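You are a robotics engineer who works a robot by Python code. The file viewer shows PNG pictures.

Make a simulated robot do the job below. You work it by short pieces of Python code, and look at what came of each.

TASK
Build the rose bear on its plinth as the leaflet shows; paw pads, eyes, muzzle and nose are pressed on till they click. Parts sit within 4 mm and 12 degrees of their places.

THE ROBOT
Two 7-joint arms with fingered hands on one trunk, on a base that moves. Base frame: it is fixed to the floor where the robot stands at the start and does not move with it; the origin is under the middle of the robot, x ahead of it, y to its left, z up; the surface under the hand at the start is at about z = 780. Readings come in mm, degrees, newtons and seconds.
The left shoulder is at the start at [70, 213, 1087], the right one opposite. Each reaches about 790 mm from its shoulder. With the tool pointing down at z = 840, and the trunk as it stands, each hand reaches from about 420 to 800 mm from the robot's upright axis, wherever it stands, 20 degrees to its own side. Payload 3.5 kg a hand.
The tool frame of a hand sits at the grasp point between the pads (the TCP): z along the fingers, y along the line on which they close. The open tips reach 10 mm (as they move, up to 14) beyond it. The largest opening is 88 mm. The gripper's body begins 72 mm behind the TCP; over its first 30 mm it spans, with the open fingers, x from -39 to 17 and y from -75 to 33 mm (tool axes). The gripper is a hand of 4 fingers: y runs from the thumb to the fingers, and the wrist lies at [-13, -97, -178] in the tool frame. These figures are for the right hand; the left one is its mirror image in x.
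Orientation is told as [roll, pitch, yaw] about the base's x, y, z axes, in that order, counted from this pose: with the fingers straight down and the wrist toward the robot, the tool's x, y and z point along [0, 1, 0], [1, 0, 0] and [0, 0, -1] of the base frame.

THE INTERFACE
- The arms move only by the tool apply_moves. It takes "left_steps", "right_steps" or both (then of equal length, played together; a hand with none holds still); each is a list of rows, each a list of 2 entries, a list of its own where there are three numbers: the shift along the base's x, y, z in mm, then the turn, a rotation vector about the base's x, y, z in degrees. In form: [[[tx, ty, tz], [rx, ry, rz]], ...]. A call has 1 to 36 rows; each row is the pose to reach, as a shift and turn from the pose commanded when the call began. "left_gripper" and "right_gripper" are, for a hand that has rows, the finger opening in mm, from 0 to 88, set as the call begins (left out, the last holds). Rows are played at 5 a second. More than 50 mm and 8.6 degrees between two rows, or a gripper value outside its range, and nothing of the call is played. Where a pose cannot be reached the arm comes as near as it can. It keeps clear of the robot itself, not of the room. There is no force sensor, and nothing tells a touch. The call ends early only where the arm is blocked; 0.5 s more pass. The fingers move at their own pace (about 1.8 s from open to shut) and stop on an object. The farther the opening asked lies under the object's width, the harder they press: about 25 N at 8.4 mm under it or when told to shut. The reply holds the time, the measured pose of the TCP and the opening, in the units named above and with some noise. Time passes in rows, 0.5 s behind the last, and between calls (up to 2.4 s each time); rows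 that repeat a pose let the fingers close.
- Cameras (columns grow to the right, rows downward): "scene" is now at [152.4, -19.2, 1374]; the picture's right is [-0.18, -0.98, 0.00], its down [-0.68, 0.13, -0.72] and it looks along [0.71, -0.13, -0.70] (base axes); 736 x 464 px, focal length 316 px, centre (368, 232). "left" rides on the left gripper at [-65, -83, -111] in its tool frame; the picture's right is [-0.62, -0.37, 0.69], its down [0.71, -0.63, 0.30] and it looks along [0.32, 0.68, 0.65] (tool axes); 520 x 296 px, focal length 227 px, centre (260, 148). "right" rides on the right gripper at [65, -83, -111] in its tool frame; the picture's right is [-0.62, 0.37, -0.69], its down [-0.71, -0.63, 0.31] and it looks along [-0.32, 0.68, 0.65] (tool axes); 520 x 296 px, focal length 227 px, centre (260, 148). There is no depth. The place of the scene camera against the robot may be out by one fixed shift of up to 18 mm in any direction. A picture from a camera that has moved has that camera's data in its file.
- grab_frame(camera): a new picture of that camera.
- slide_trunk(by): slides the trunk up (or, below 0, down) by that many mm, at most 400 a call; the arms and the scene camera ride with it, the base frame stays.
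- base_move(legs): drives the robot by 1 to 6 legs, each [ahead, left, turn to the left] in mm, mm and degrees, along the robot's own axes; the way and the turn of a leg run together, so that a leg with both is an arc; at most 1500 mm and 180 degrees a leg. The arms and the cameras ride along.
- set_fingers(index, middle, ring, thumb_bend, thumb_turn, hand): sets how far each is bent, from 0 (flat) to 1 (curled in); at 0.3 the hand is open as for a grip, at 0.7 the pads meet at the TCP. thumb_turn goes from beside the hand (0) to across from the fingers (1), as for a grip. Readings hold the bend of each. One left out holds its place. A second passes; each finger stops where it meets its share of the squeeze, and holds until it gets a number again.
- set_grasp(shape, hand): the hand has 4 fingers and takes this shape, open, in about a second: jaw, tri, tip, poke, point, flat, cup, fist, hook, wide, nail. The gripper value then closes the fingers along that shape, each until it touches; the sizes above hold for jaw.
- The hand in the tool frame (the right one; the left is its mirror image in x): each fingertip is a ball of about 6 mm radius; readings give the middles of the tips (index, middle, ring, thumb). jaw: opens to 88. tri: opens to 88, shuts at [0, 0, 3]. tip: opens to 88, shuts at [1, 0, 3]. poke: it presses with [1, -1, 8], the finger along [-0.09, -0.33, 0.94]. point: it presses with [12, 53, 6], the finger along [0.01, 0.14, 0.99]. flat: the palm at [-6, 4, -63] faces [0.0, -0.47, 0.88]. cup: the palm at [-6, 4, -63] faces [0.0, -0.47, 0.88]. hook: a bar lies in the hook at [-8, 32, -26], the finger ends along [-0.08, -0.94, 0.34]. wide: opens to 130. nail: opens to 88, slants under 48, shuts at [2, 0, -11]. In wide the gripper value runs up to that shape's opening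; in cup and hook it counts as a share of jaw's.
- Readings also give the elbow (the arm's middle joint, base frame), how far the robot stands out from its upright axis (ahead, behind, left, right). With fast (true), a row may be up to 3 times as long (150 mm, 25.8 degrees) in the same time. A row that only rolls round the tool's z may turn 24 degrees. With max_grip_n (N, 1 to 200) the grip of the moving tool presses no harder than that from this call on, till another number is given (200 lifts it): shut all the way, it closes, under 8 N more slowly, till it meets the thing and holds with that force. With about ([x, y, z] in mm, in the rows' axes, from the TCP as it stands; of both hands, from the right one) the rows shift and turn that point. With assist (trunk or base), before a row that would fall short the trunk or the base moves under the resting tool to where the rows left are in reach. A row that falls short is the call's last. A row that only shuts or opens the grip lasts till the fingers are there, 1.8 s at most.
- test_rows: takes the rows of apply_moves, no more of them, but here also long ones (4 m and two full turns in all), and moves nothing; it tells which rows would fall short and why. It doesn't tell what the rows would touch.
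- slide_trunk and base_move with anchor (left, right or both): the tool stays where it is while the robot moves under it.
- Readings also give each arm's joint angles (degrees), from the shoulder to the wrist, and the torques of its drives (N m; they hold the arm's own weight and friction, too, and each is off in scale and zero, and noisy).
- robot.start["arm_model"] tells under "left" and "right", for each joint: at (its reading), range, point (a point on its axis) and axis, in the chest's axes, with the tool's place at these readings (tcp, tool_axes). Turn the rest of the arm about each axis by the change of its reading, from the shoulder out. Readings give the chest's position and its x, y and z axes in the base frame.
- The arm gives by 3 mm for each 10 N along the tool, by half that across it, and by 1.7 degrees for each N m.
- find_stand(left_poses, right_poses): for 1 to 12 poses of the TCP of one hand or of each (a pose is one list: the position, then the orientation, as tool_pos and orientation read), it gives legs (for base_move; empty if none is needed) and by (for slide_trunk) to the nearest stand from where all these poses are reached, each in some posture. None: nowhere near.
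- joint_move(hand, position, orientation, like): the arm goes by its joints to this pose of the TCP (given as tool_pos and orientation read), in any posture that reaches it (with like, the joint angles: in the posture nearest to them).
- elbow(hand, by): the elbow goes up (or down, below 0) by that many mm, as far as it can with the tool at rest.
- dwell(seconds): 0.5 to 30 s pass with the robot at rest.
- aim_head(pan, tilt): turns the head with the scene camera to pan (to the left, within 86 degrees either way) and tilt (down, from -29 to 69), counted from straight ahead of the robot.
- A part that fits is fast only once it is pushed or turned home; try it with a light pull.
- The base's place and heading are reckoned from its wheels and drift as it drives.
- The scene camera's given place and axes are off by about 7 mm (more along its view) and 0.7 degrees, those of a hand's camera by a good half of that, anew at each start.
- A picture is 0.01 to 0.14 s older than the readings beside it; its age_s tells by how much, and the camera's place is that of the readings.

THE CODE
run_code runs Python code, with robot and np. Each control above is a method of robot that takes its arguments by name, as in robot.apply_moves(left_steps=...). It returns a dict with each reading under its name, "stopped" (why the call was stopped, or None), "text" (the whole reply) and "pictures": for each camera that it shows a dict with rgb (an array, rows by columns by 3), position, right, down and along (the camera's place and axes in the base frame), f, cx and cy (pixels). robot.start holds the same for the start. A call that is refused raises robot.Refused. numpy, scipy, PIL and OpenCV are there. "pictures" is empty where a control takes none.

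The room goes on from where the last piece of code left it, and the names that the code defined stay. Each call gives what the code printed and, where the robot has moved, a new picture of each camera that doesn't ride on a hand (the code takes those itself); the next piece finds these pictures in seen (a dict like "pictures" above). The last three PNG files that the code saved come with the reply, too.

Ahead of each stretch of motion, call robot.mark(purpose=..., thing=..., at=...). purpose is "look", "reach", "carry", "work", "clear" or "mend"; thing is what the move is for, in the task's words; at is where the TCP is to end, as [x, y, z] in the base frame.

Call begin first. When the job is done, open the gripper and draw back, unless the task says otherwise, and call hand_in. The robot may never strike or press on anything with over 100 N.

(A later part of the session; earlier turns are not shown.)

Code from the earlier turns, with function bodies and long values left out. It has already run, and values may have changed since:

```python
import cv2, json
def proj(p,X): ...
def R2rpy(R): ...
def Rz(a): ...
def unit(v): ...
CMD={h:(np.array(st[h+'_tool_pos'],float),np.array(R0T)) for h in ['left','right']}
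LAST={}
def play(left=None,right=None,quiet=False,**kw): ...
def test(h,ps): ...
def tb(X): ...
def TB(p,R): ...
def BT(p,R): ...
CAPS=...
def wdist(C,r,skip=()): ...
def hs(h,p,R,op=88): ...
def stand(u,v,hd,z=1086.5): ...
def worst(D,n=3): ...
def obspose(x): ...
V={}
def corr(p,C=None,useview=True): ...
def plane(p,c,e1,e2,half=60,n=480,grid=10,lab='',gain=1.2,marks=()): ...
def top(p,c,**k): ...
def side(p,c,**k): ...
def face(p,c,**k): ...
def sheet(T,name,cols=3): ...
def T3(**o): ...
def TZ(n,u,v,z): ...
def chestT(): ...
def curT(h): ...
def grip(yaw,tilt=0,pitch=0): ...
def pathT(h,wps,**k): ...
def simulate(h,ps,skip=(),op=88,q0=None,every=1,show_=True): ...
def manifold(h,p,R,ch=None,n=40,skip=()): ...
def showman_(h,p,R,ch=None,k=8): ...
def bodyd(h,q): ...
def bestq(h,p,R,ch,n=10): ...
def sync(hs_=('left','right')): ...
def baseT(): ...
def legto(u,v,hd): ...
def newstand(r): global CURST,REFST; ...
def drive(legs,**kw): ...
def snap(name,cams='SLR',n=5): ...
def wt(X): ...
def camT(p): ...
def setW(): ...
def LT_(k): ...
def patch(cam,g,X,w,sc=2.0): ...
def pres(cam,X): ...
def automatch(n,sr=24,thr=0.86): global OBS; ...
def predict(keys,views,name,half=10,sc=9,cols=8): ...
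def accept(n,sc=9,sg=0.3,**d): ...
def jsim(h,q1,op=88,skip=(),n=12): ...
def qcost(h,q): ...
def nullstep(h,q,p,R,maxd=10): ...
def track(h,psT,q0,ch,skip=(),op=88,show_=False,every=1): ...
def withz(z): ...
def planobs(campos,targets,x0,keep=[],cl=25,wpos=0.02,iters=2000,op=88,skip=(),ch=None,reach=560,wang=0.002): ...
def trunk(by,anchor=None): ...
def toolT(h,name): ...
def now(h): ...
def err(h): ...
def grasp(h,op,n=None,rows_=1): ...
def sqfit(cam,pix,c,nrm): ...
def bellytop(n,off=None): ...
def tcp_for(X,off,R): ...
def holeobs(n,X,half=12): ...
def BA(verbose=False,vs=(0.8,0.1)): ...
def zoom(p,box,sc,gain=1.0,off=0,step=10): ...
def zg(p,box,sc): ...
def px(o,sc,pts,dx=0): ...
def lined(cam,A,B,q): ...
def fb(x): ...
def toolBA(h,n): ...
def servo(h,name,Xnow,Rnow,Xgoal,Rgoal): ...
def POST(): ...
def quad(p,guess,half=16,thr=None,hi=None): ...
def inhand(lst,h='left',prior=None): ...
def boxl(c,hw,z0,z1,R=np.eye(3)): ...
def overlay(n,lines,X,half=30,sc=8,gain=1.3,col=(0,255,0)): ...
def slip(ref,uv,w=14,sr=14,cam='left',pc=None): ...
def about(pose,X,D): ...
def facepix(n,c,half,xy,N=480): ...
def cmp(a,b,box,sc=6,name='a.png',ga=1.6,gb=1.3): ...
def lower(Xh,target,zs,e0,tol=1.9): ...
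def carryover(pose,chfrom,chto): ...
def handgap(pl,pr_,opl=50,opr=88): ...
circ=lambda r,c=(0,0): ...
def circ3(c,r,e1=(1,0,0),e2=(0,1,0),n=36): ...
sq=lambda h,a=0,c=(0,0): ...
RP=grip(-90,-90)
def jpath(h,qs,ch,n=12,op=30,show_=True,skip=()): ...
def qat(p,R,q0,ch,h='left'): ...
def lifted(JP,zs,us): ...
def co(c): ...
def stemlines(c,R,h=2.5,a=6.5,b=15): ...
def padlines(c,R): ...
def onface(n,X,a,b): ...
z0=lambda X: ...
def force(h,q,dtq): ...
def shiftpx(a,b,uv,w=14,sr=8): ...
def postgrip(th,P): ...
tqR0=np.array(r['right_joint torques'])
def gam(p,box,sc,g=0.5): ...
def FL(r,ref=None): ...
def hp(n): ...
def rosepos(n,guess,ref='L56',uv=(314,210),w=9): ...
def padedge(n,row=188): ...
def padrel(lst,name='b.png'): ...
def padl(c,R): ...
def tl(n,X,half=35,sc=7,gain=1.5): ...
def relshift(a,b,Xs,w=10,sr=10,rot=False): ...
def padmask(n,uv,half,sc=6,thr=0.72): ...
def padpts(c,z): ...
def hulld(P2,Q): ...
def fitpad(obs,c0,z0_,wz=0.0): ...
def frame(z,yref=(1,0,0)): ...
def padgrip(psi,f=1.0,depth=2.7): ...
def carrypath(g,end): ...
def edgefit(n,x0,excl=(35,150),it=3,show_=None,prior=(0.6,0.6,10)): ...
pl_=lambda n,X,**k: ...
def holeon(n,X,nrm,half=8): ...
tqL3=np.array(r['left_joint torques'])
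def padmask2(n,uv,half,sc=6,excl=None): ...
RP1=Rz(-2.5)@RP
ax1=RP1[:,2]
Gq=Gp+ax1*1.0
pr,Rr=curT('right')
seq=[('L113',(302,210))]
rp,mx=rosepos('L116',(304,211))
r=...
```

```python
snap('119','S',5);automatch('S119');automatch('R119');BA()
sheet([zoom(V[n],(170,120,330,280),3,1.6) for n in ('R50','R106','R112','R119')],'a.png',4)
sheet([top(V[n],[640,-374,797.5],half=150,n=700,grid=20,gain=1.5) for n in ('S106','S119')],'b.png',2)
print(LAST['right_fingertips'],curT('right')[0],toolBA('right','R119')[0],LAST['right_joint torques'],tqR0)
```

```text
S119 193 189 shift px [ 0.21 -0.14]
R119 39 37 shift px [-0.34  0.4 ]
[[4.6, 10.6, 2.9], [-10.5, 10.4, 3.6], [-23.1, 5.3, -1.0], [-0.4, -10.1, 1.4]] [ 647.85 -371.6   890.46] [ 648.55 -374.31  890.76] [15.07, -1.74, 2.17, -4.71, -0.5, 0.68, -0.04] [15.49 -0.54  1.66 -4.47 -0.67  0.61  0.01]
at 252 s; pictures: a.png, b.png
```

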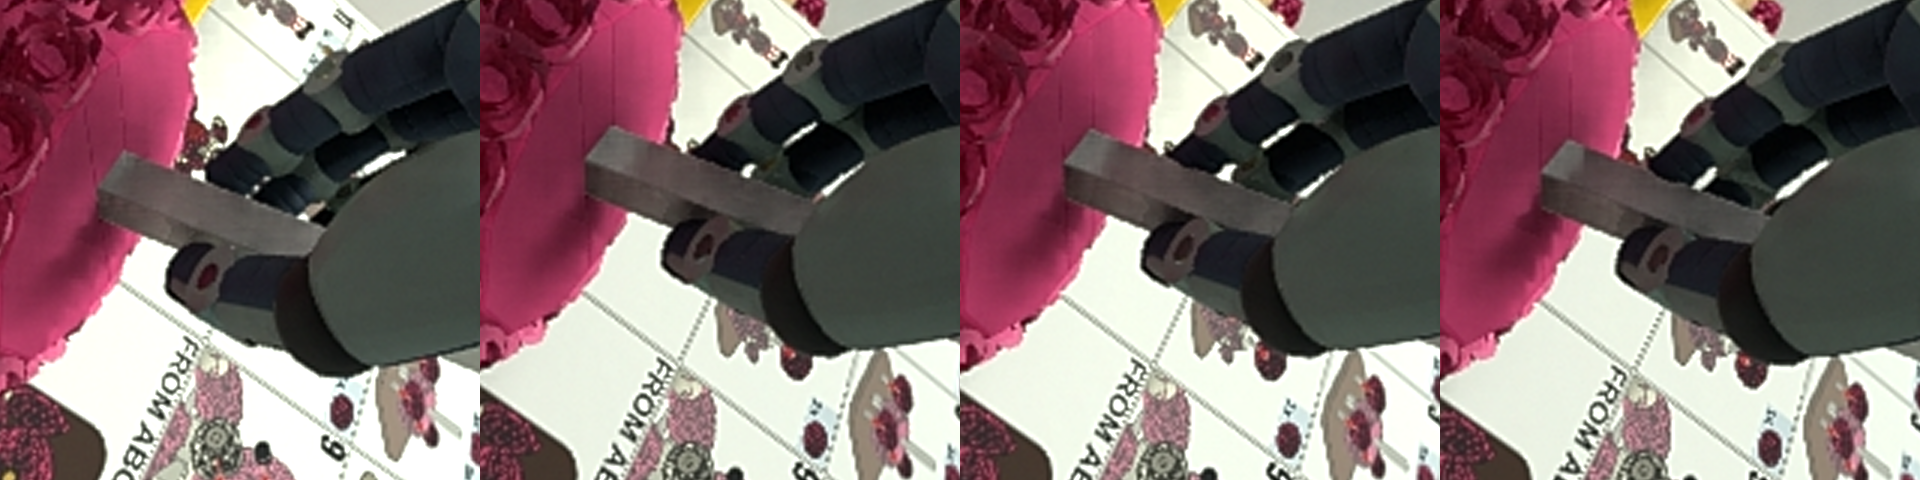

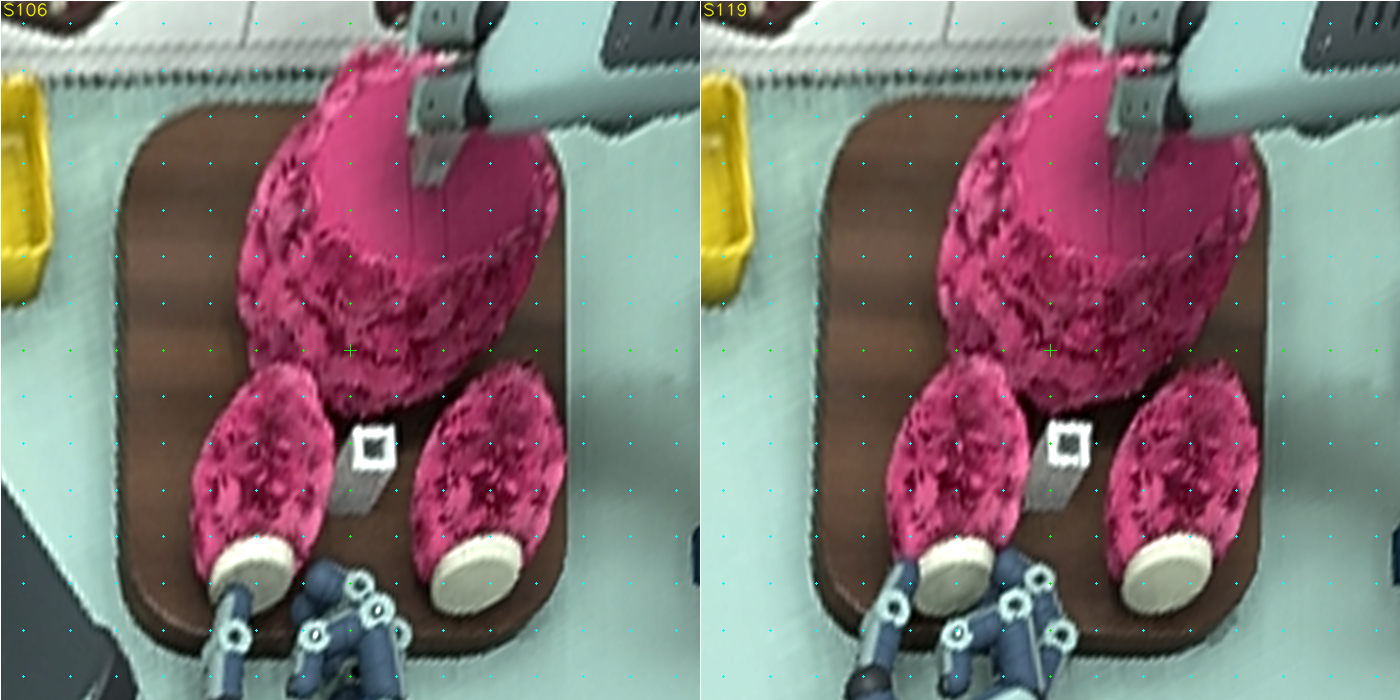

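```python
robot.mark(purpose='mend',thing='paw pad',at=tb(Gq+ax1*2).round().tolist())
r=play(right=[CMD['right']],right_gripper=0,max_grip_n=25,quiet=True)
r=play(left=[TB(Gq-ax1*s,RP1) for s in (10,17,19,13,7,2,-1.5)],left_gripper=15,max_grip_n=15,quiet=True);FL(r,tqL3);snap('120','L',3)
rp,mx=rosepos('L120',(303,211));print(rp,mx,shiftpx('L111','L120',(264,188),w=9))
if rp[0]<304.5:
    r=play(left=[TB(Gq+ax1*s,RP1) for s in (1,0.5,-3,-9,-13)],left_gripper=35,quiet=True);snap('121','L',3)
    robot.mark(purpose='work',thing='paw pad',at=tb(Gq-ax1*8).round().tolist())
    r=grasp('left',3);tq5=np.array(r['left_joint torques'])
    r=play(left=[TB(Gq+ax1*s,RP1) for s in (-9,-5,-1.5,0)],right=[TB(pr+ax1*s,Rr) for s in (0,-2,-4.5,-5.5)],quiet=True);err('left');FL(r,tq5);snap('122','L',3)
    sheet([zoom(V[n],(230,140,350,260),4,2.2) for n in ('L120','L121','L122')],'a.png',3)
```

```text
F [3.3 0.3 0.2]
[303.81 210.13] 0.5933786630630493 (array([ 0.77, -0.1 ], dtype=float32), 0.95)
open 4.9 tips [[-7.0, 5.6, 2.7], [7.7, 7.2, 3.0], [21.2, -6.2, -45.6], [0.8, -7.7, 1.9]] bend [0.7, 0.69, 0.95, 0.67, 1.0] t 259.0
left at [ 514.85 -323.62  815.59] err [-8.14 -0.38 -0.03] [ 0.1   0.35 -0.  ]
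   F [16.1 -5.8 -3.7]
at 260 s; pictures: scene, a.png
```

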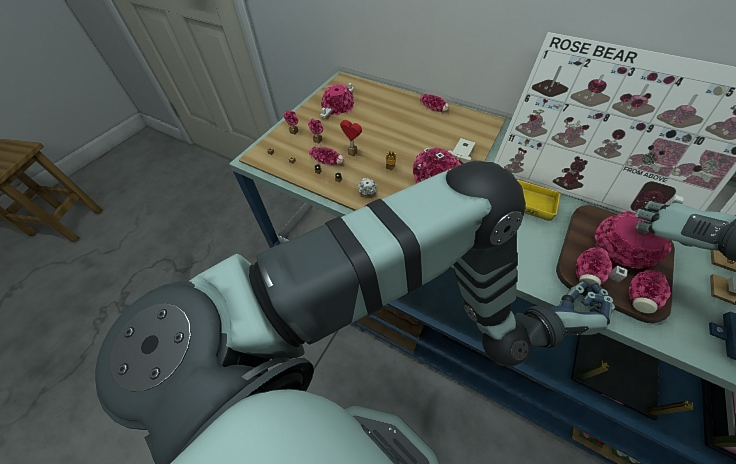

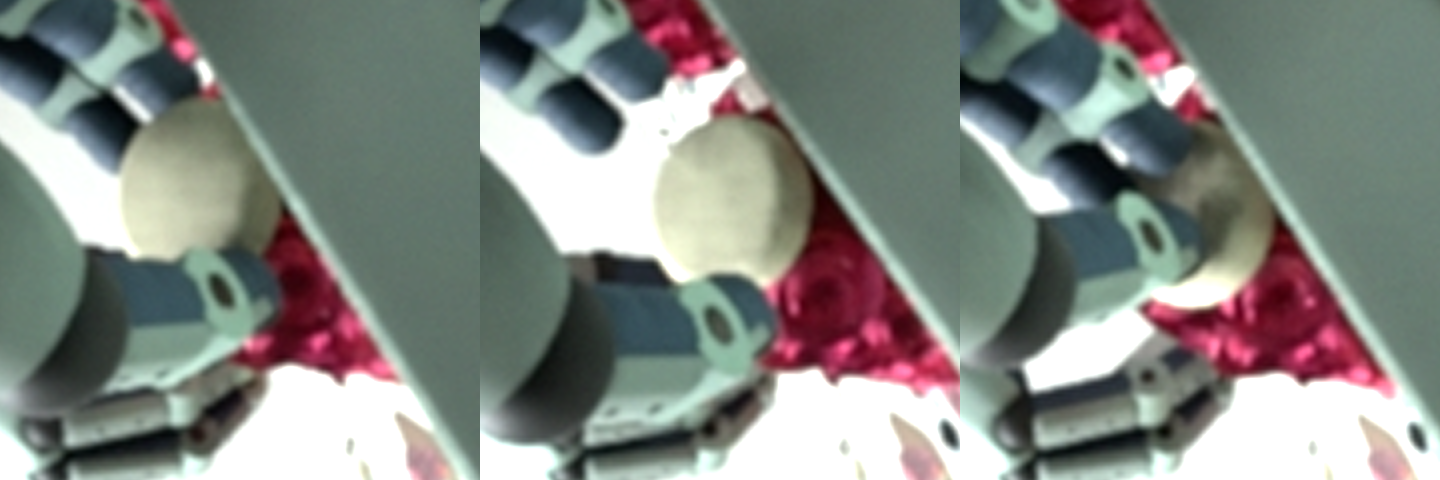

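```python
r=play(left=[TB(Gq+ax1*s,RP1) for s in (-3,-7,-11,-12)],right=[TB(pr+ax1*s,Rr) for s in (-3.5,-1.5,-1,-1)],quiet=True);snap('123','SL',4);automatch('S123');BA()
best=np.array([524.,-320.5,816.]);RP2=Rz(-4)@RP
sheet([overlay('L123',padl(best,RP2),best,half=35,sc=8,gain=2),overlay('S123',padl(best,RP2),best,half=20,sc=14,gain=1.3),cv2.resize(top(V['S123'],[640,-374,797.5],half=150,n=700,grid=20,gain=1.5),(560,560))],'a.png',3);print(toolBA('left','L123')[0],curT('left')[0])
```

```text
S123 193 193 shift px [ 0.16 -0.15]
[ 511.61 -322.78  816.61] [ 511.06 -322.7   815.62]
at 261 s; pictures: scene, a.png
```

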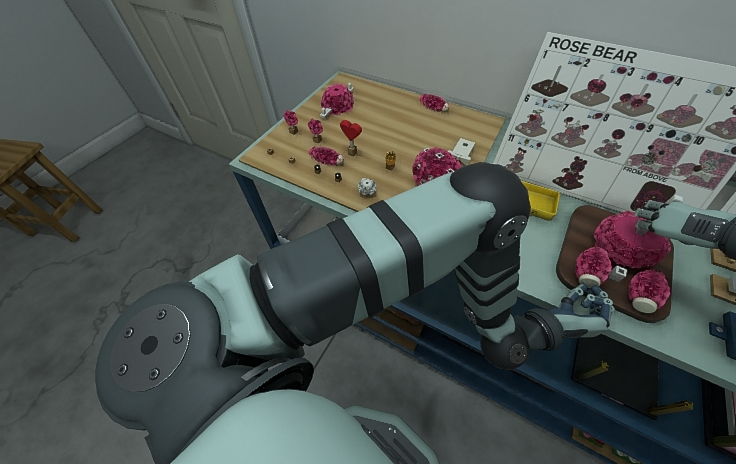

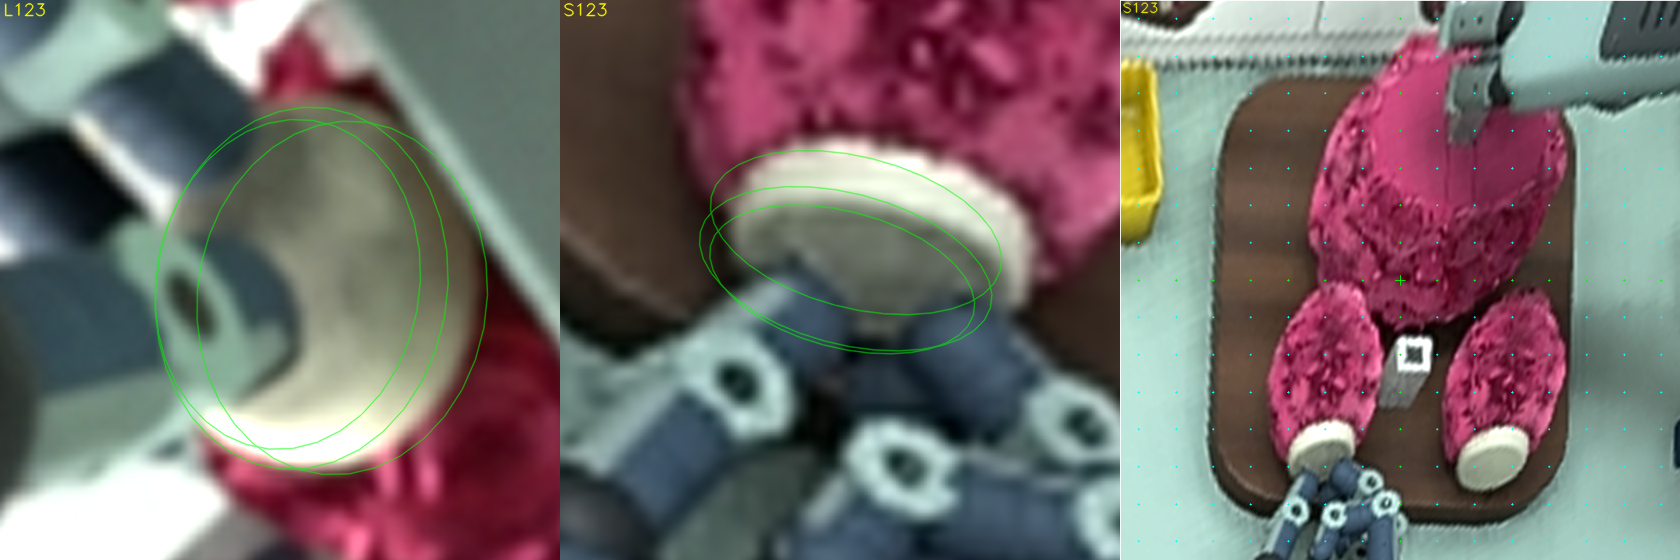

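```python
Gp=np.array([522.4,-320.4,815.2])
robot.mark(purpose='work',thing='paw pad (light pull)',at=tb(Gp).round().tolist())
pc,Rc=curT('left')
ps=[TB(pc+(Gp-ax1*11-pc)*s,RP1) for s in (0.3,0.6,1,1)]+[TB(Gp-ax1*s,RP1) for s in (6,2,0)]
r=play(left=ps,left_gripper=36,quiet=True);err('left');snap('124','LR',4);tq5=np.array(r['left_joint torques'])
print(rosepos('L124',(304,211)))
sheet([tl('L124',[0.9,0.9,0],gain=2.2),tl('L107',[0.9,0.9,0],gain=2.2),tl('L103',[0.9,0.9,0],gain=2.2)],'a.png',3)
```

```text
left at [ 521.46 -320.26  815.05] err [-0.94  0.14 -0.15] [ 0.15  0.01 -0.12]
(array([303.46, 208.34]), 0.6100952625274658)
at 264 s; pictures: scene, a.png
```

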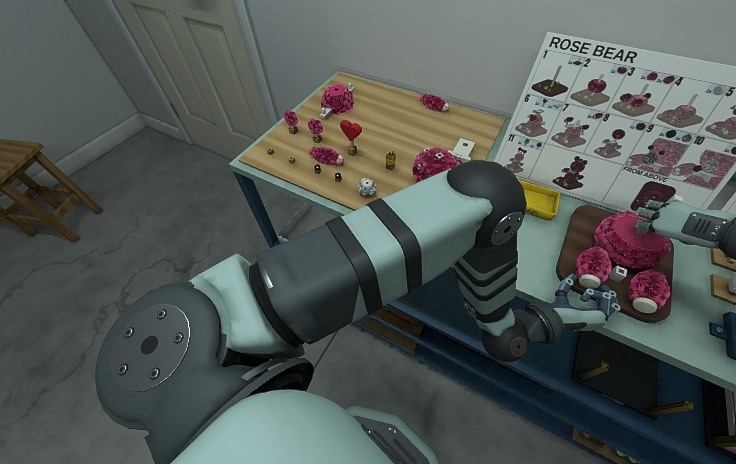

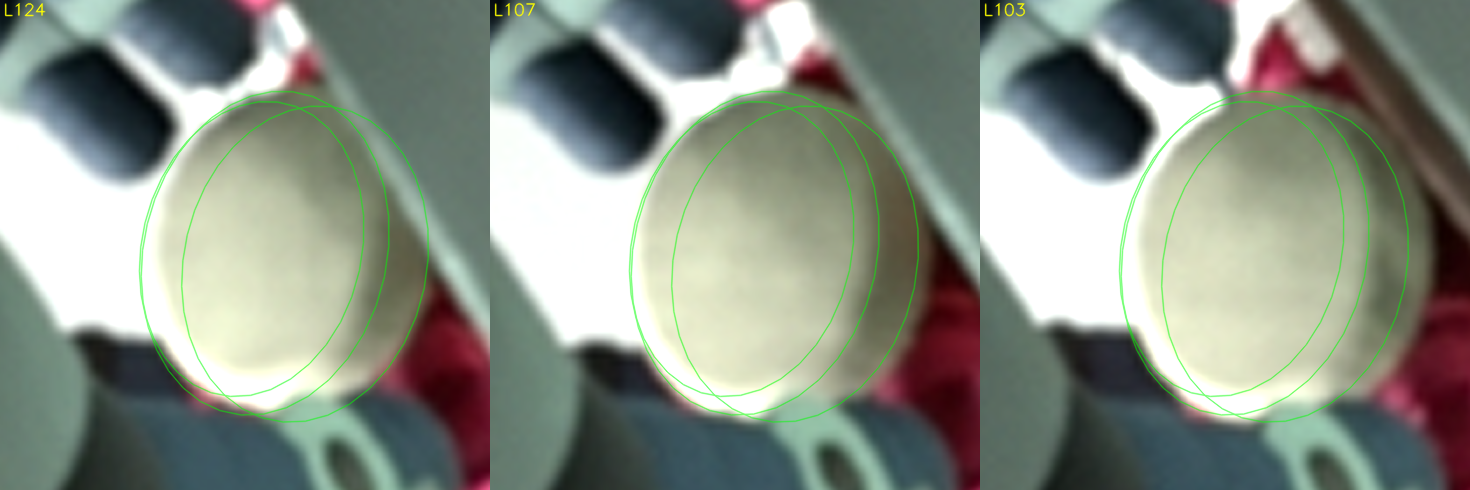

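```python
Gq2=Gp+ax1*0.5+[0,-0.4,0]
r=play(left=[TB(Gq2,RP1)]*6,left_gripper=20,max_grip_n=4,quiet=True);FL(r,tq5);print(r['left_fingertips']);snap('125','LR',3)
if r['left_fingertips'][0][1]>21.5: r=grasp('left',20,4);snap('125','LR',3)
r=play(left=[TB(Gq2-ax1*3,RP1)],quiet=True);err('left');FL(r,tq5);snap('126','LR',3);print(r['left_fingertips'],shiftpx('R125','R126',(180,35)),shiftpx('R125','R126',(130,62)))
padrel([('L126',(304,210)),('L125',(303,210)),('L124',(303,209)),('L107',(304,210)),('L111',(304,209))])
```

```text
F [ 1.  -0.4 -1.1]
[[-6.4, 18.2, 3.8], [6.7, 18.5, 3.2], [21.2, -5.1, -52.4], [-0.3, -18.2, 1.5]]
left at [ 519.81 -321.36  815.  ] err [-0.1  -0.67 -0.2 ] [ 0.08 -0.01 -0.04]
   F [ 0.4  0.  -0.4]
[[-6.7, 16.3, 2.9], [8.4, 15.3, 3.1], [21.2, -5.1, -52.4], [-0.4, -15.0, 0.9]] (array([ 0.82, -1.33], dtype=float32), 0.79) (array([1.91, 1.17], dtype=float32), 0.98)
L126 [307.96 212.52] 0.79 (0, 255, 0)
L125 [305.38 211.17] 0.76 (255, 255, 255)
L124 [303.46 208.34] 0.61 (0, 255, 255)
L107 [304.02 209.62] 0.7 (255, 255, 0)
L111 [303.88 209.41] 0.72 (255, 128, 0)
at 266 s; pictures: scene, a.png, b.png
```

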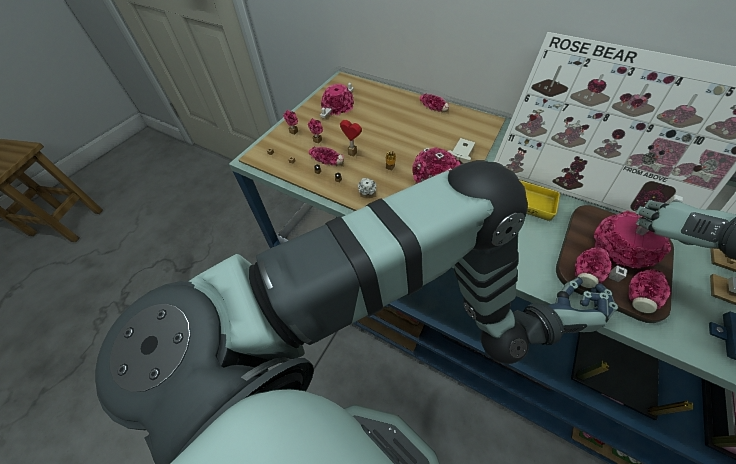

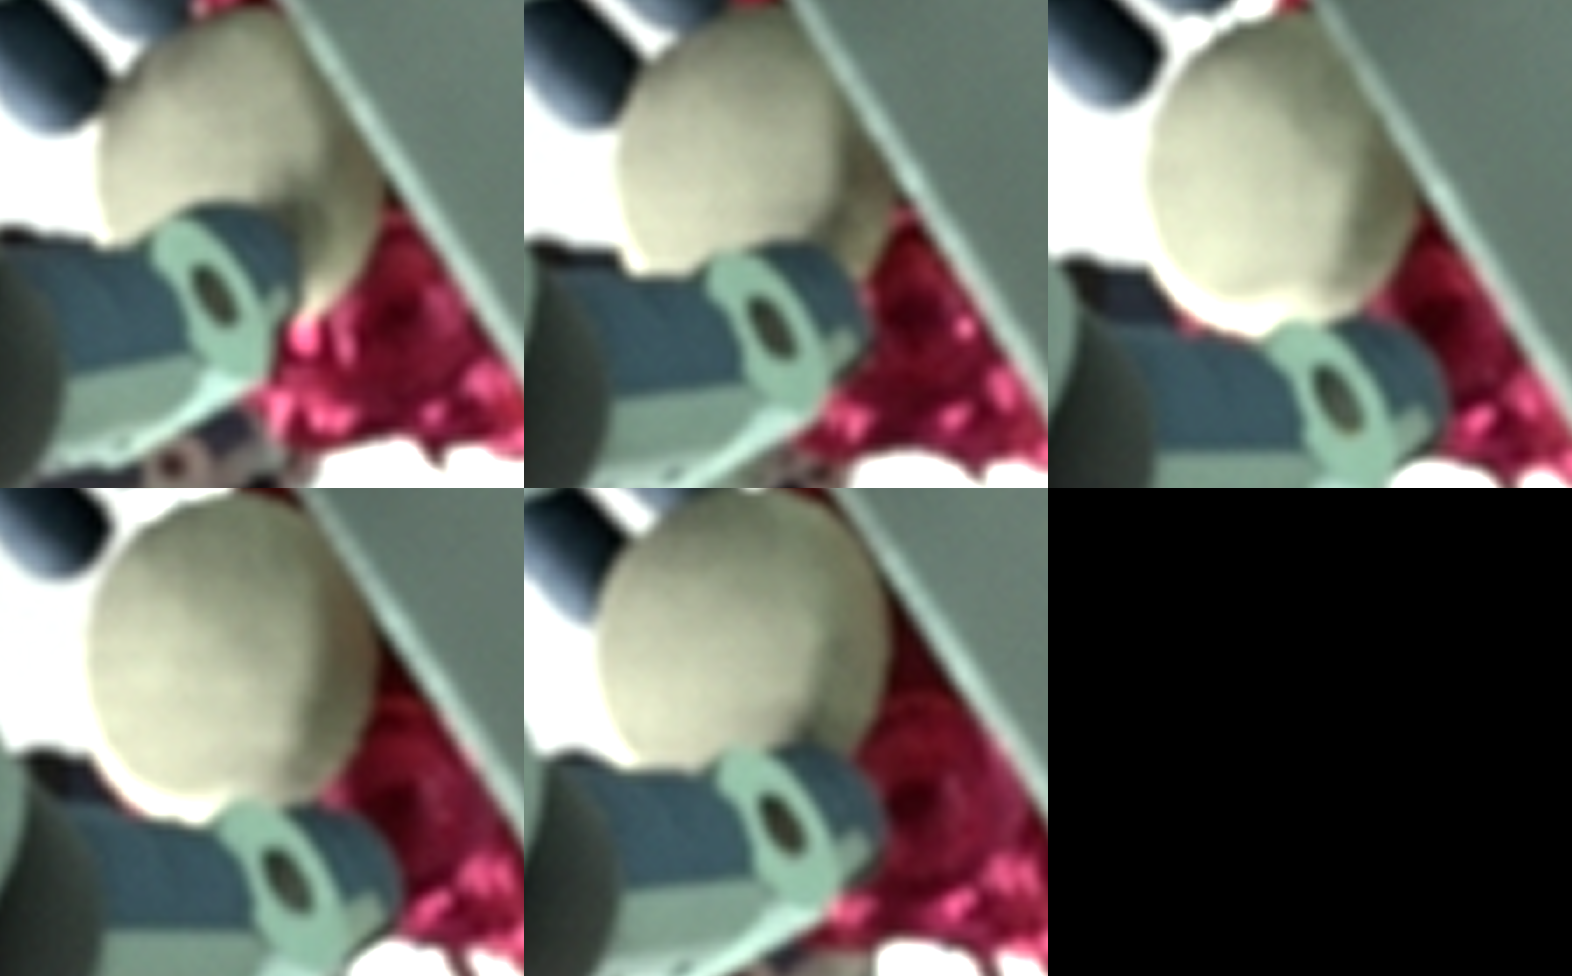

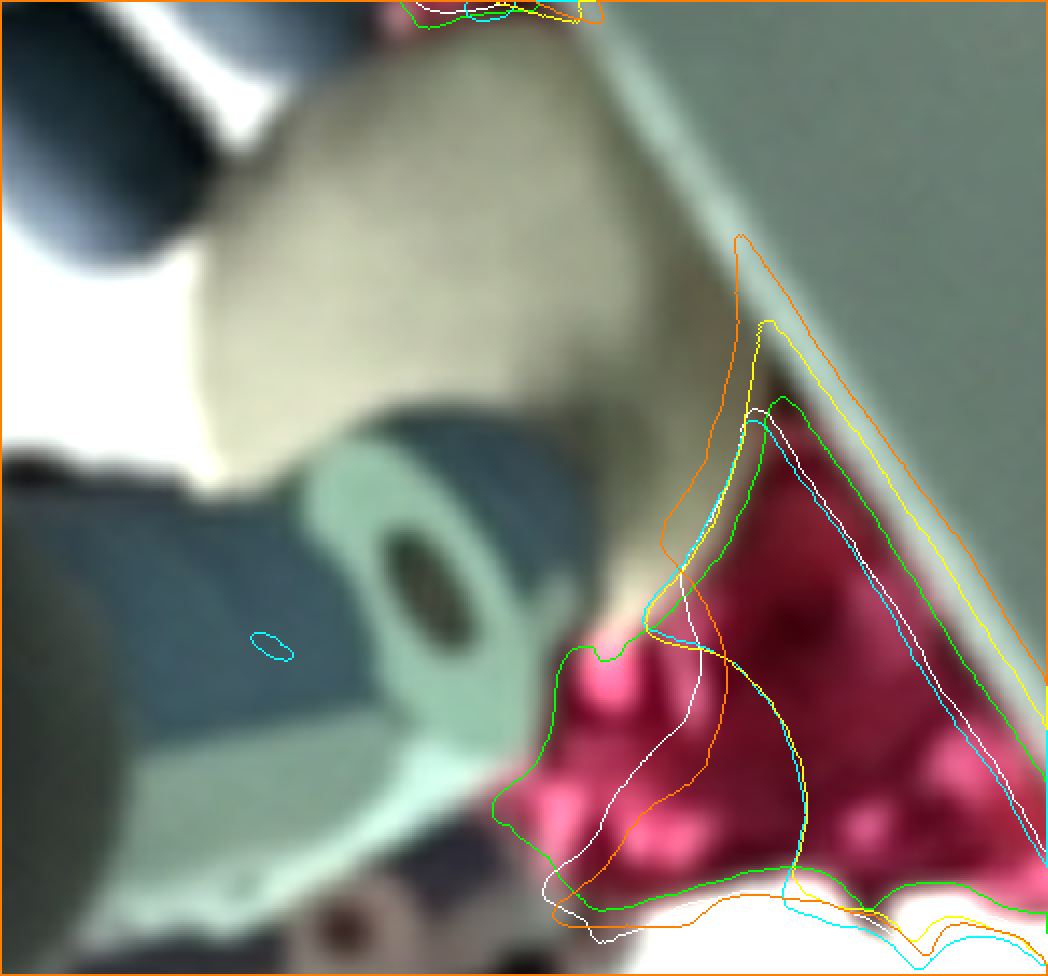

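```python
def seenby(X,minelev=-90,cams='SLR',margin=12,names=None):
    out=[]
    for n in (names or V):
        if n.startswith('_') or n[0] not in cams: continue
        cam=camT(V[n]);d=np.asarray(X,float)-cam['position'];uv=proj(cam,X);H_,W_=V[n]['rgb'].shape[:2]
        if d@cam['along']>0 and margin<uv[0]<W_-margin and margin<uv[1]<H_-margin: out.append((n,int(np.linalg.norm(d)),int(np.degrees(np.arcsin(-d[2]/np.linalg.norm(d)))),int(np.degrees(np.arctan2(d[1],d[0])))))
    return sorted(out,key=lambda t:t[1])
Xc=np.array([815,400,815.]);print(seenby(Xc)[:40])
T=[side(V[n],Xc,half=75,n=480,grid=10,gain=1.4) for n in ('L37','L38','L83','L88','L84','L0','S88','R1')];sheet(T,'a.png',4)
```

```text
[('L26', 285, 26, 124), ('L27', 286, 26, 124), ('L25', 325, 40, 120), ('L82', 368, 17, 3), ('L84', 369, 17, 4), ('L85', 369, 17, 3), ('L81', 370, 17, 4), ('L80', 376, 20, 4), ('L39', 378, 16, 15), ('L40', 379, 16, 15), ('L88', 382, 23, 3), ('L83', 383, 23, 3), ('L86', 384, 23, 4), ('L87', 384, 23, 4), ('L41', 393, 22, 15), ('L38', 408, 24, 14), ('L37', 477, 39, 14), ('L0', 648, 31, 36), ('R1', 757, 15, 51), ('R52', 905, 6, 70), ('R51', 906, 6, 71), ('R53', 906, 6, 71), ('R57', 906, 6, 70), ('R68', 906, 6, 70), ('R69', 906, 6, 70), ('R70', 906, 6, 70), ('R71', 906, 6, 70), ('R56', 907, 6, 71), ('R67', 907, 6, 70), ('R75', 907, 6, 70), ('R76', 907, 6, 70), ('R77', 907, 6, 70), ('R80', 907, 6, 70), ('R49', 908, 6, 71), ('R50', 908, 6, 71), ('R58', 908, 6, 70), ('R59', 908, 6, 70), ('R61', 908, 6, 70), ('R62', 908, 6, 71), ('R63', 908, 6, 70)]
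at 266 s; pictures: a.png
```

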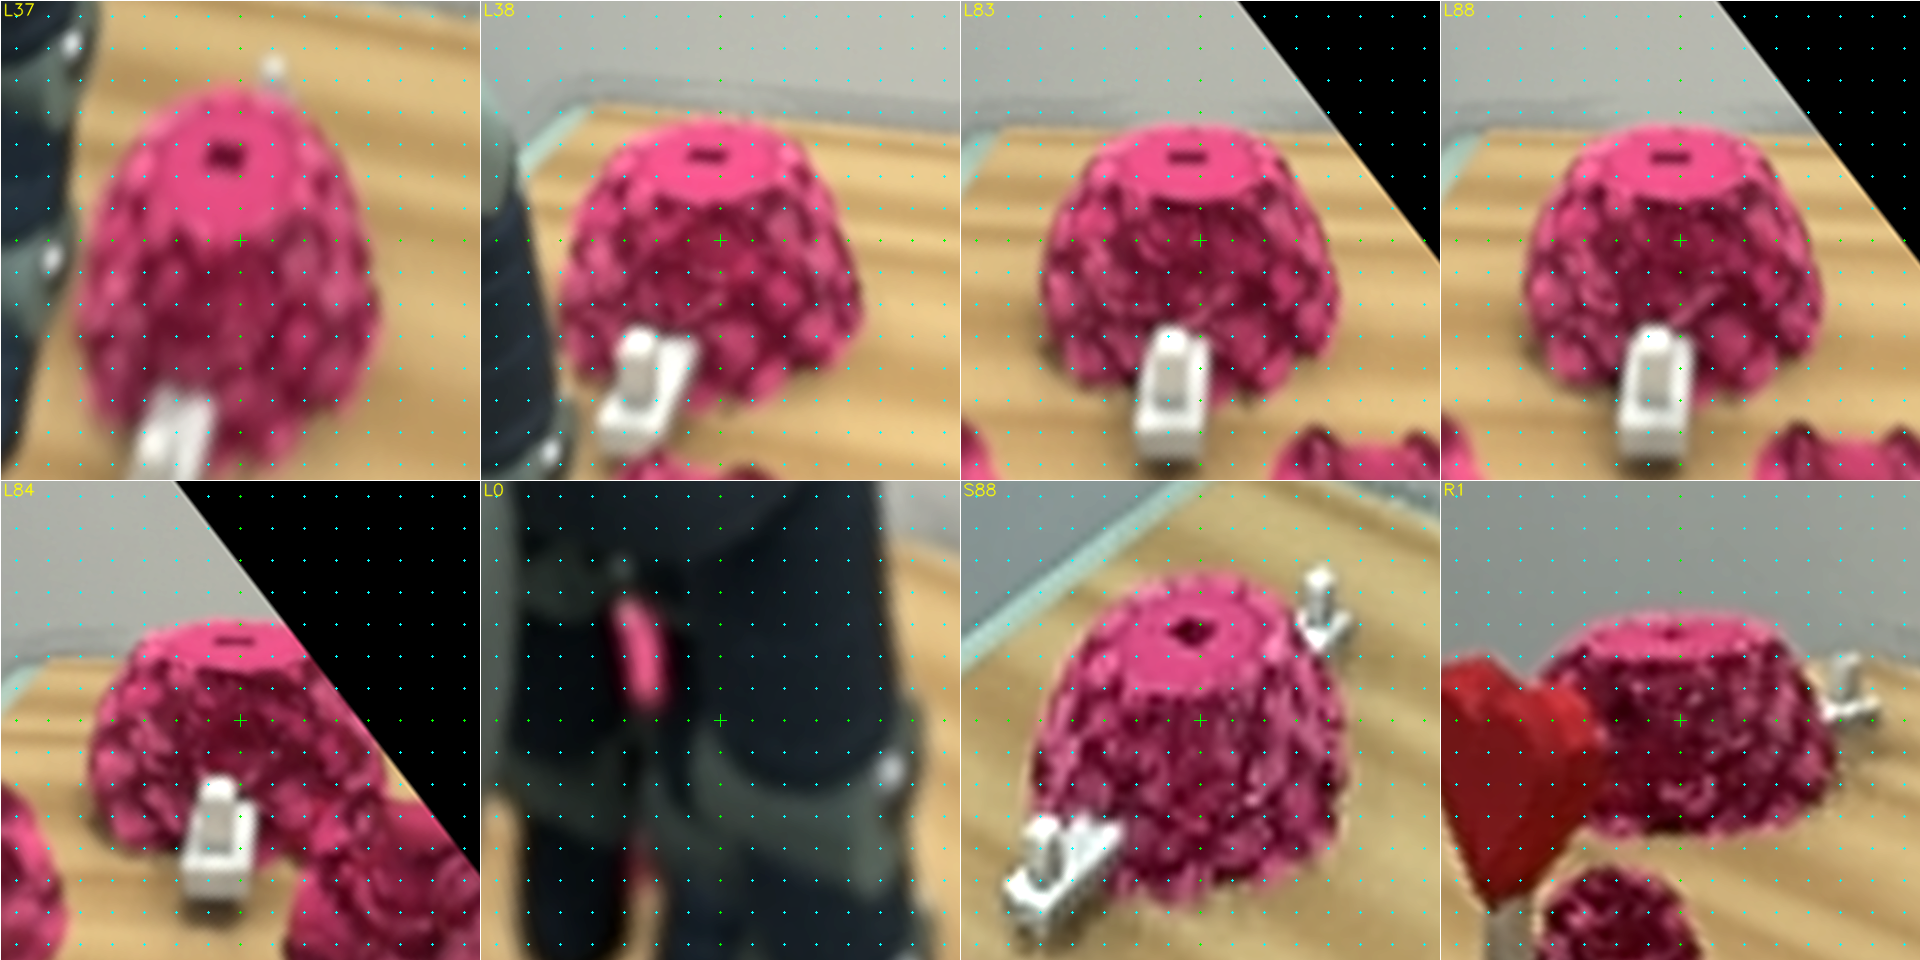

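```python
def sidepix(n,X,a,b):
    cam=camT(V[n]);d=np.asarray(X,float)-cam['position'];e1=unit(np.cross(d,[0,0,1]));return tuple(proj(cam,np.asarray(X,float)+a*e1+[0,0,b]))
k=150/480
ob={n:sidepix(n,Xc,(x-240)*k,(240-y)*k) for n,(x,y) in dict(L37=(226,156),L38=(226,155),L83=(228,157),L88=(231,157),L84=(235,161),S88=(232,151),R1=(232,154)).items()}
CH,e_=T3(**ob);print('hole',CH,e_)
ob={n:sidepix(n,Xc,(x-240)*k,(240-y)*k) for n,(x,y) in dict(L37=(152,443),L38=(159,340),L83=(211,338),L88=(215,337),L84=(219,307),S88=(84,348)).items()}
P1,e_=T3(**ob);print('near peg top',P1,e_)
ob={n:sidepix(n,Xc,(x-240)*k,(240-y)*k) for n,(x,y) in dict(L37=(274,66),S88=(360,97),R1=(410,180)).items()}
P2,e_=T3(**ob);print('far peg top',P2,e_)
Xm=np.r_[CH[:2],815]
T=[side(V[n],Xm,half=75,n=600,grid=10,gain=1.4) for n in ('L25','L26','L83')]+[top(V[n],CH,half=75,n=600,gain=1.3) for n in ('L25','L37','S88')];sheet(T,'a.png',3)
```

```text
hole [814.51 403.33 841.02] [[0.2, -0.5], [0.5, -0.4], [0.2, -0.2], [-0.2, 0.3], [-1.5, 0.6], [-0.1, 0.3], [-0.1, 0.1]]
near peg top [740.46 401.61 822.61] [[0.4, -1.0], [0.5, -0.0], [0.8, -0.2], [0.0, 0.5], [-1.7, 0.6], [-0.3, -0.1]]
far peg top [891.89 406.47 820.05] [[-0.3, -0.4], [0.1, 0.1], [-0.4, 0.0]]
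at 266 s; pictures: a.png
```

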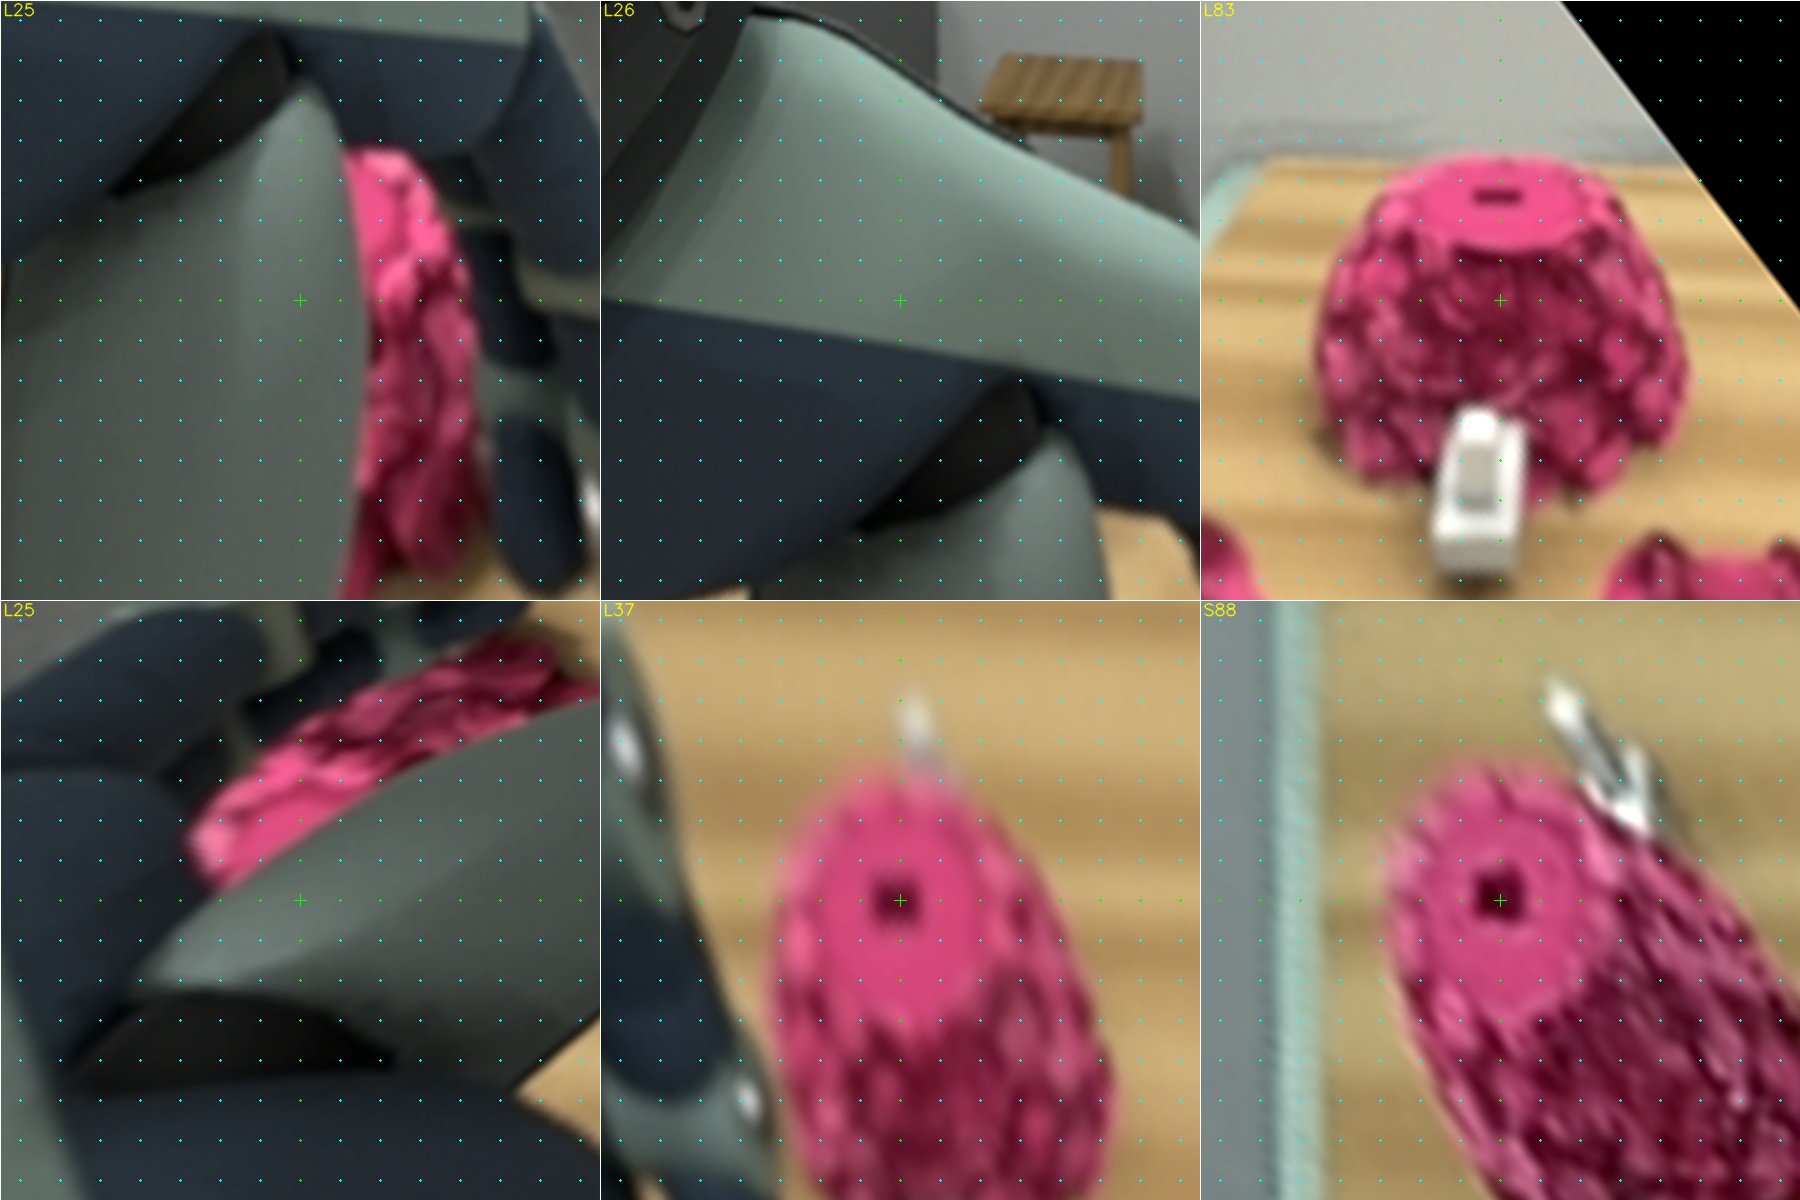

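```python
Xb=np.array([735,401.5,802.])
T=[side(V[n],Xb,half=30,n=420,grid=5,gain=1.1) for n in ('L84','L83','L38','L37','S88','S89')];sheet(T,'a.png',3)
ch0=chestT();print(baseT())
NS=stand(172,-70,-42,1190);mid_=withz(1190)
Wp=obspose([452,-442,850,16,25,6]);print(Wp[0],bestq('right',*Wp,NS))
print('watch carried',carryover(Wp,NS,ch0)[0],carryover(Wp,NS,mid_)[0])
Gc=(np.array([747.,401.8,804.]),grip(91.8))
for z in (1130,1190):
    st=stand(172,-70,-42,z)
    for nm,g in dict(pick=Gc,over=(np.array([650,-305,985.]),grip(-3)),down=(np.array([650,-305,874.]),grip(-3))).items(): 
        m,q=bestq('left',*g,st);print(z,nm,round(m),None if q is None else q.round(),worst(wdist(*hs('left',*g,40),('chest',)),2))
```

```text
(array([ -20.22, -134.69, 1063.51]), np.float64(-12.845927893015824))
[ 593.4  -468.68  902.24] (np.float64(16.58833787982286), array([ 42.  ,  16.21,  94.7 ,  42.33, -56.84, -46.29, -89.53]))
watch carried [ 537.49 -274.07  773.36] [ 537.49 -274.07  899.86]
1130 pick 26 [144.  63. -50.  80.  33.  -9.  49.] [('table', 7), ('ear1', 44)]
1130 over 23 [141.   4.  40. 109.  61.  -9.  38.] [('post', 60), ('belly', 105)]
1130 down 23 [125.  -0.  35. 107.  58.   5.  46.] [('belly', 18), ('legL', 37)]
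1190 pick 38 [132.  75. -31.  71.  40.  -3.  43.] [('table', 7), ('ear1', 44)]
1190 over 25 [133.   2.  38. 109.  59.  -1.  43.] [('post', 60), ('belly', 105)]
1190 down 20 [115.  -3.  32. 103.  56.  11.  48.] [('belly', 18), ('legL', 37)]
at 266 s; pictures: a.png
```

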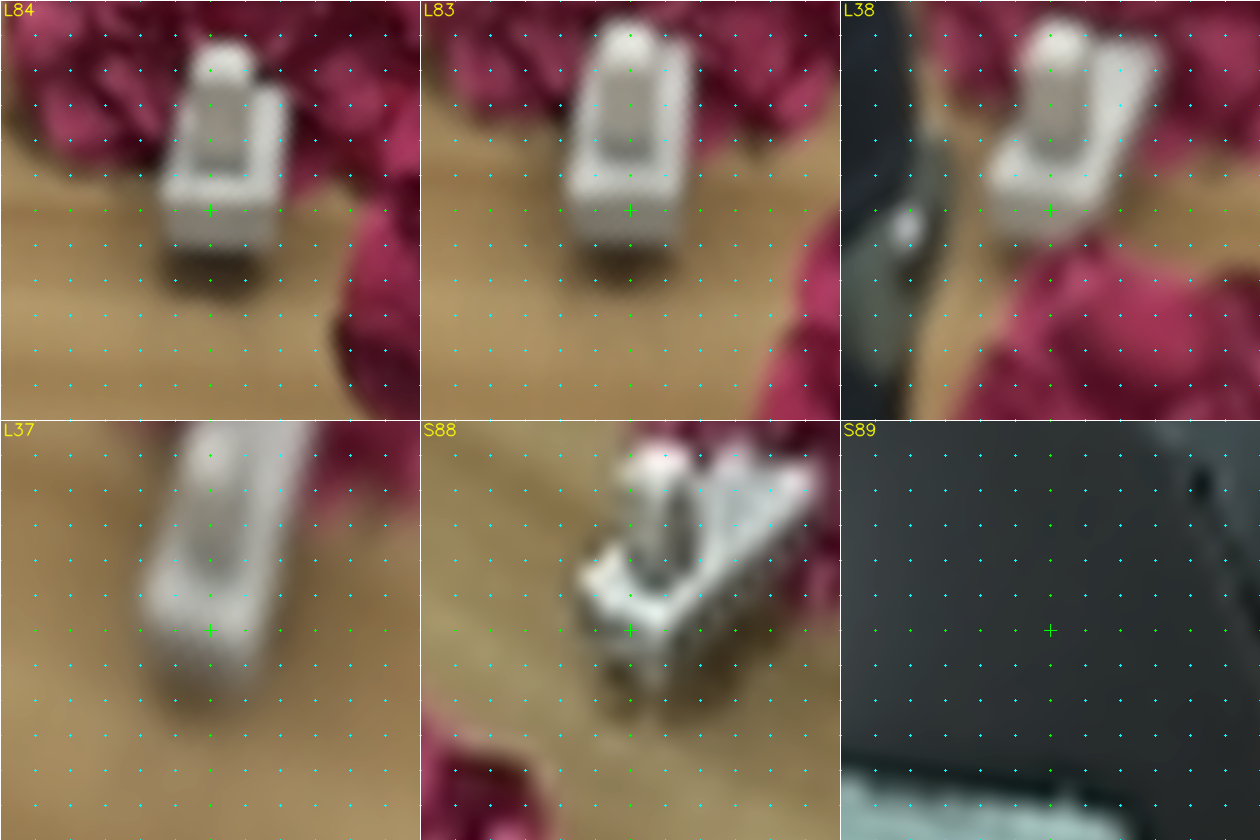

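```python
CAPS['padL']=([524,-321,817],[530,-321,817],16);CAPS['padR']=([520,-413,817],[526,-413,817],16)
CAPS['front']=([549,60,800],[549,300,800],13)
pre=(np.array([735.,385,1020.]),grip(88))
cp=carryover(pre,NS,ch0);print(cp[0],R2rpy(cp[1]))
pc,Rc=curT('left');q0=LAST['left_joint angles']
w=[(pc-ax1*22,Rc),([470,-290,850],grip(-88,-76)),([515,-185,915],grip(-86,-42,8)),([570,-10,945],grip(-50,-5,8)),([545,190,945],grip(5)),([440,410,920],grip(62)),cp]
psl=[CMD['left']]+pathT('left',w,step=48,astep=8.4,blend=0.8)
print(len(psl),track('left',[BT(*p) for p in psl],q0,ch0,op=40,skip=('legL','padL'),show_=True,every=4));print(test('left',psl[:36])[:300])
pr,Rr=curT('right');psr=[CMD['right']]*3+pathT('right',[(pr-Rr[:,2]*55,Rr)],step=20)
print(min(handgap(a,psr[min(i,len(psr)-1)],40,88) for i,a in enumerate(psl)))
# sweep of the drive
def sweep(pl,pr_,c0,c1,n=12,opl=40,opr=88):
    o=[]
    for s in np.linspace(0,1,n):
        st=stand(*(np.array(c0)*(1-s)+np.array(c1)*s));s0=stand(*c0)
        o.append((worst(wdist(*hs('left',*carryover(pl,s0,st),opl)),1)[0],worst(wdist(*hs('right',*carryover(pr_,s0,st),opr)),1)[0]))
    print(min(o,key=lambda t:t[0][1])[0],min(o,key=lambda t:t[1][1])[1])
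up=np.array([0,0,127.]);sweep((cp[0]+up,cp[1]),(BT(*psr[-1])[0]+up,Rr),(-20.2,-134.7,-12.85,1190),(172,-70,-42,1190))
```

```text
[245.71 540.17 894.09] [  0.13  -0.21 117.15]
0 [ 520. -321.  815.] [  98.  -16.   15.   92.  -47.   78. -150.] 0.0 [('plinth', 4), ('table', 11)] [('table', 76)] 136
4 [ 484. -258.  870.] [  99.   23.   58.  122.    0.   67. -138.] 0.0 [('plinth', 68), ('table', 71)] [('table', 172)] 160
8 [ 525. -153.  920.] [ 118.   48.   62.  122.   29.   23. -100.] 0.0 [('table', 121), ('head', 149)] [('table', 226)] 248
12 [562. -32. 941.] [125.  61.  63. 109.  43.  -1. -82.] 0.0 [('head', 78), ('front', 132)] [('head', 217)] 258
16 [558.  87. 945.] [136.  71.  58. 109.  59.   3. -64.] 0.0 [('head', 77), ('muz', 118)] [('muz', 254)] 263
20 [536. 207. 943.] [154.  77.  42. 106.  75.  11. -44.] 0.0 [('heart', 89), ('muz', 119)] [('heart', 264)] 263
24 [477. 333. 929.] [169.  75.  19.  97.  83.  18. -25.] 29.4 [('front', 123), ('armD', 131)] [('heart', 251)] 260
28 [394. 440. 914.] [153.  22. -60. 108.   5.  -7.  28.] 0.0 [('table', 133), ('shelf', 170)] [('table', 278)] 178
32 [279. 518. 899.] [129.  27. -83. 101. -19. -15.  62.] 0.0 [('table', 206), ('shelf', 229)] [('table', 290)] 225
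34 [246. 540. 894.] [127.  32. -86.  97. -21. -19.  69.] 0.0 [('table', 230), ('shelf', 249)] [('table', 295)] 234
35 (array([127.44,  32.03, -85.58,  96.77, -20.63, -19.03,  68.61]), array([-35.,   1.,   4.,  76., 136.]))
left hand would fall short: row 23, 24, 25, 26, 27, 28, 29, 30, 31 (row 23: joint 1, 5 at its end (1 is at the shoulder); short by 9.0 mm and 2.0 degrees; another posture of the arm reaches the last pose; with assist the robot looks for a place from which the rows are in reach)
left fingertips at th
82.68976075595045
('ear1', 156) ('post', 91)
at 266 s; pictures: scene
```

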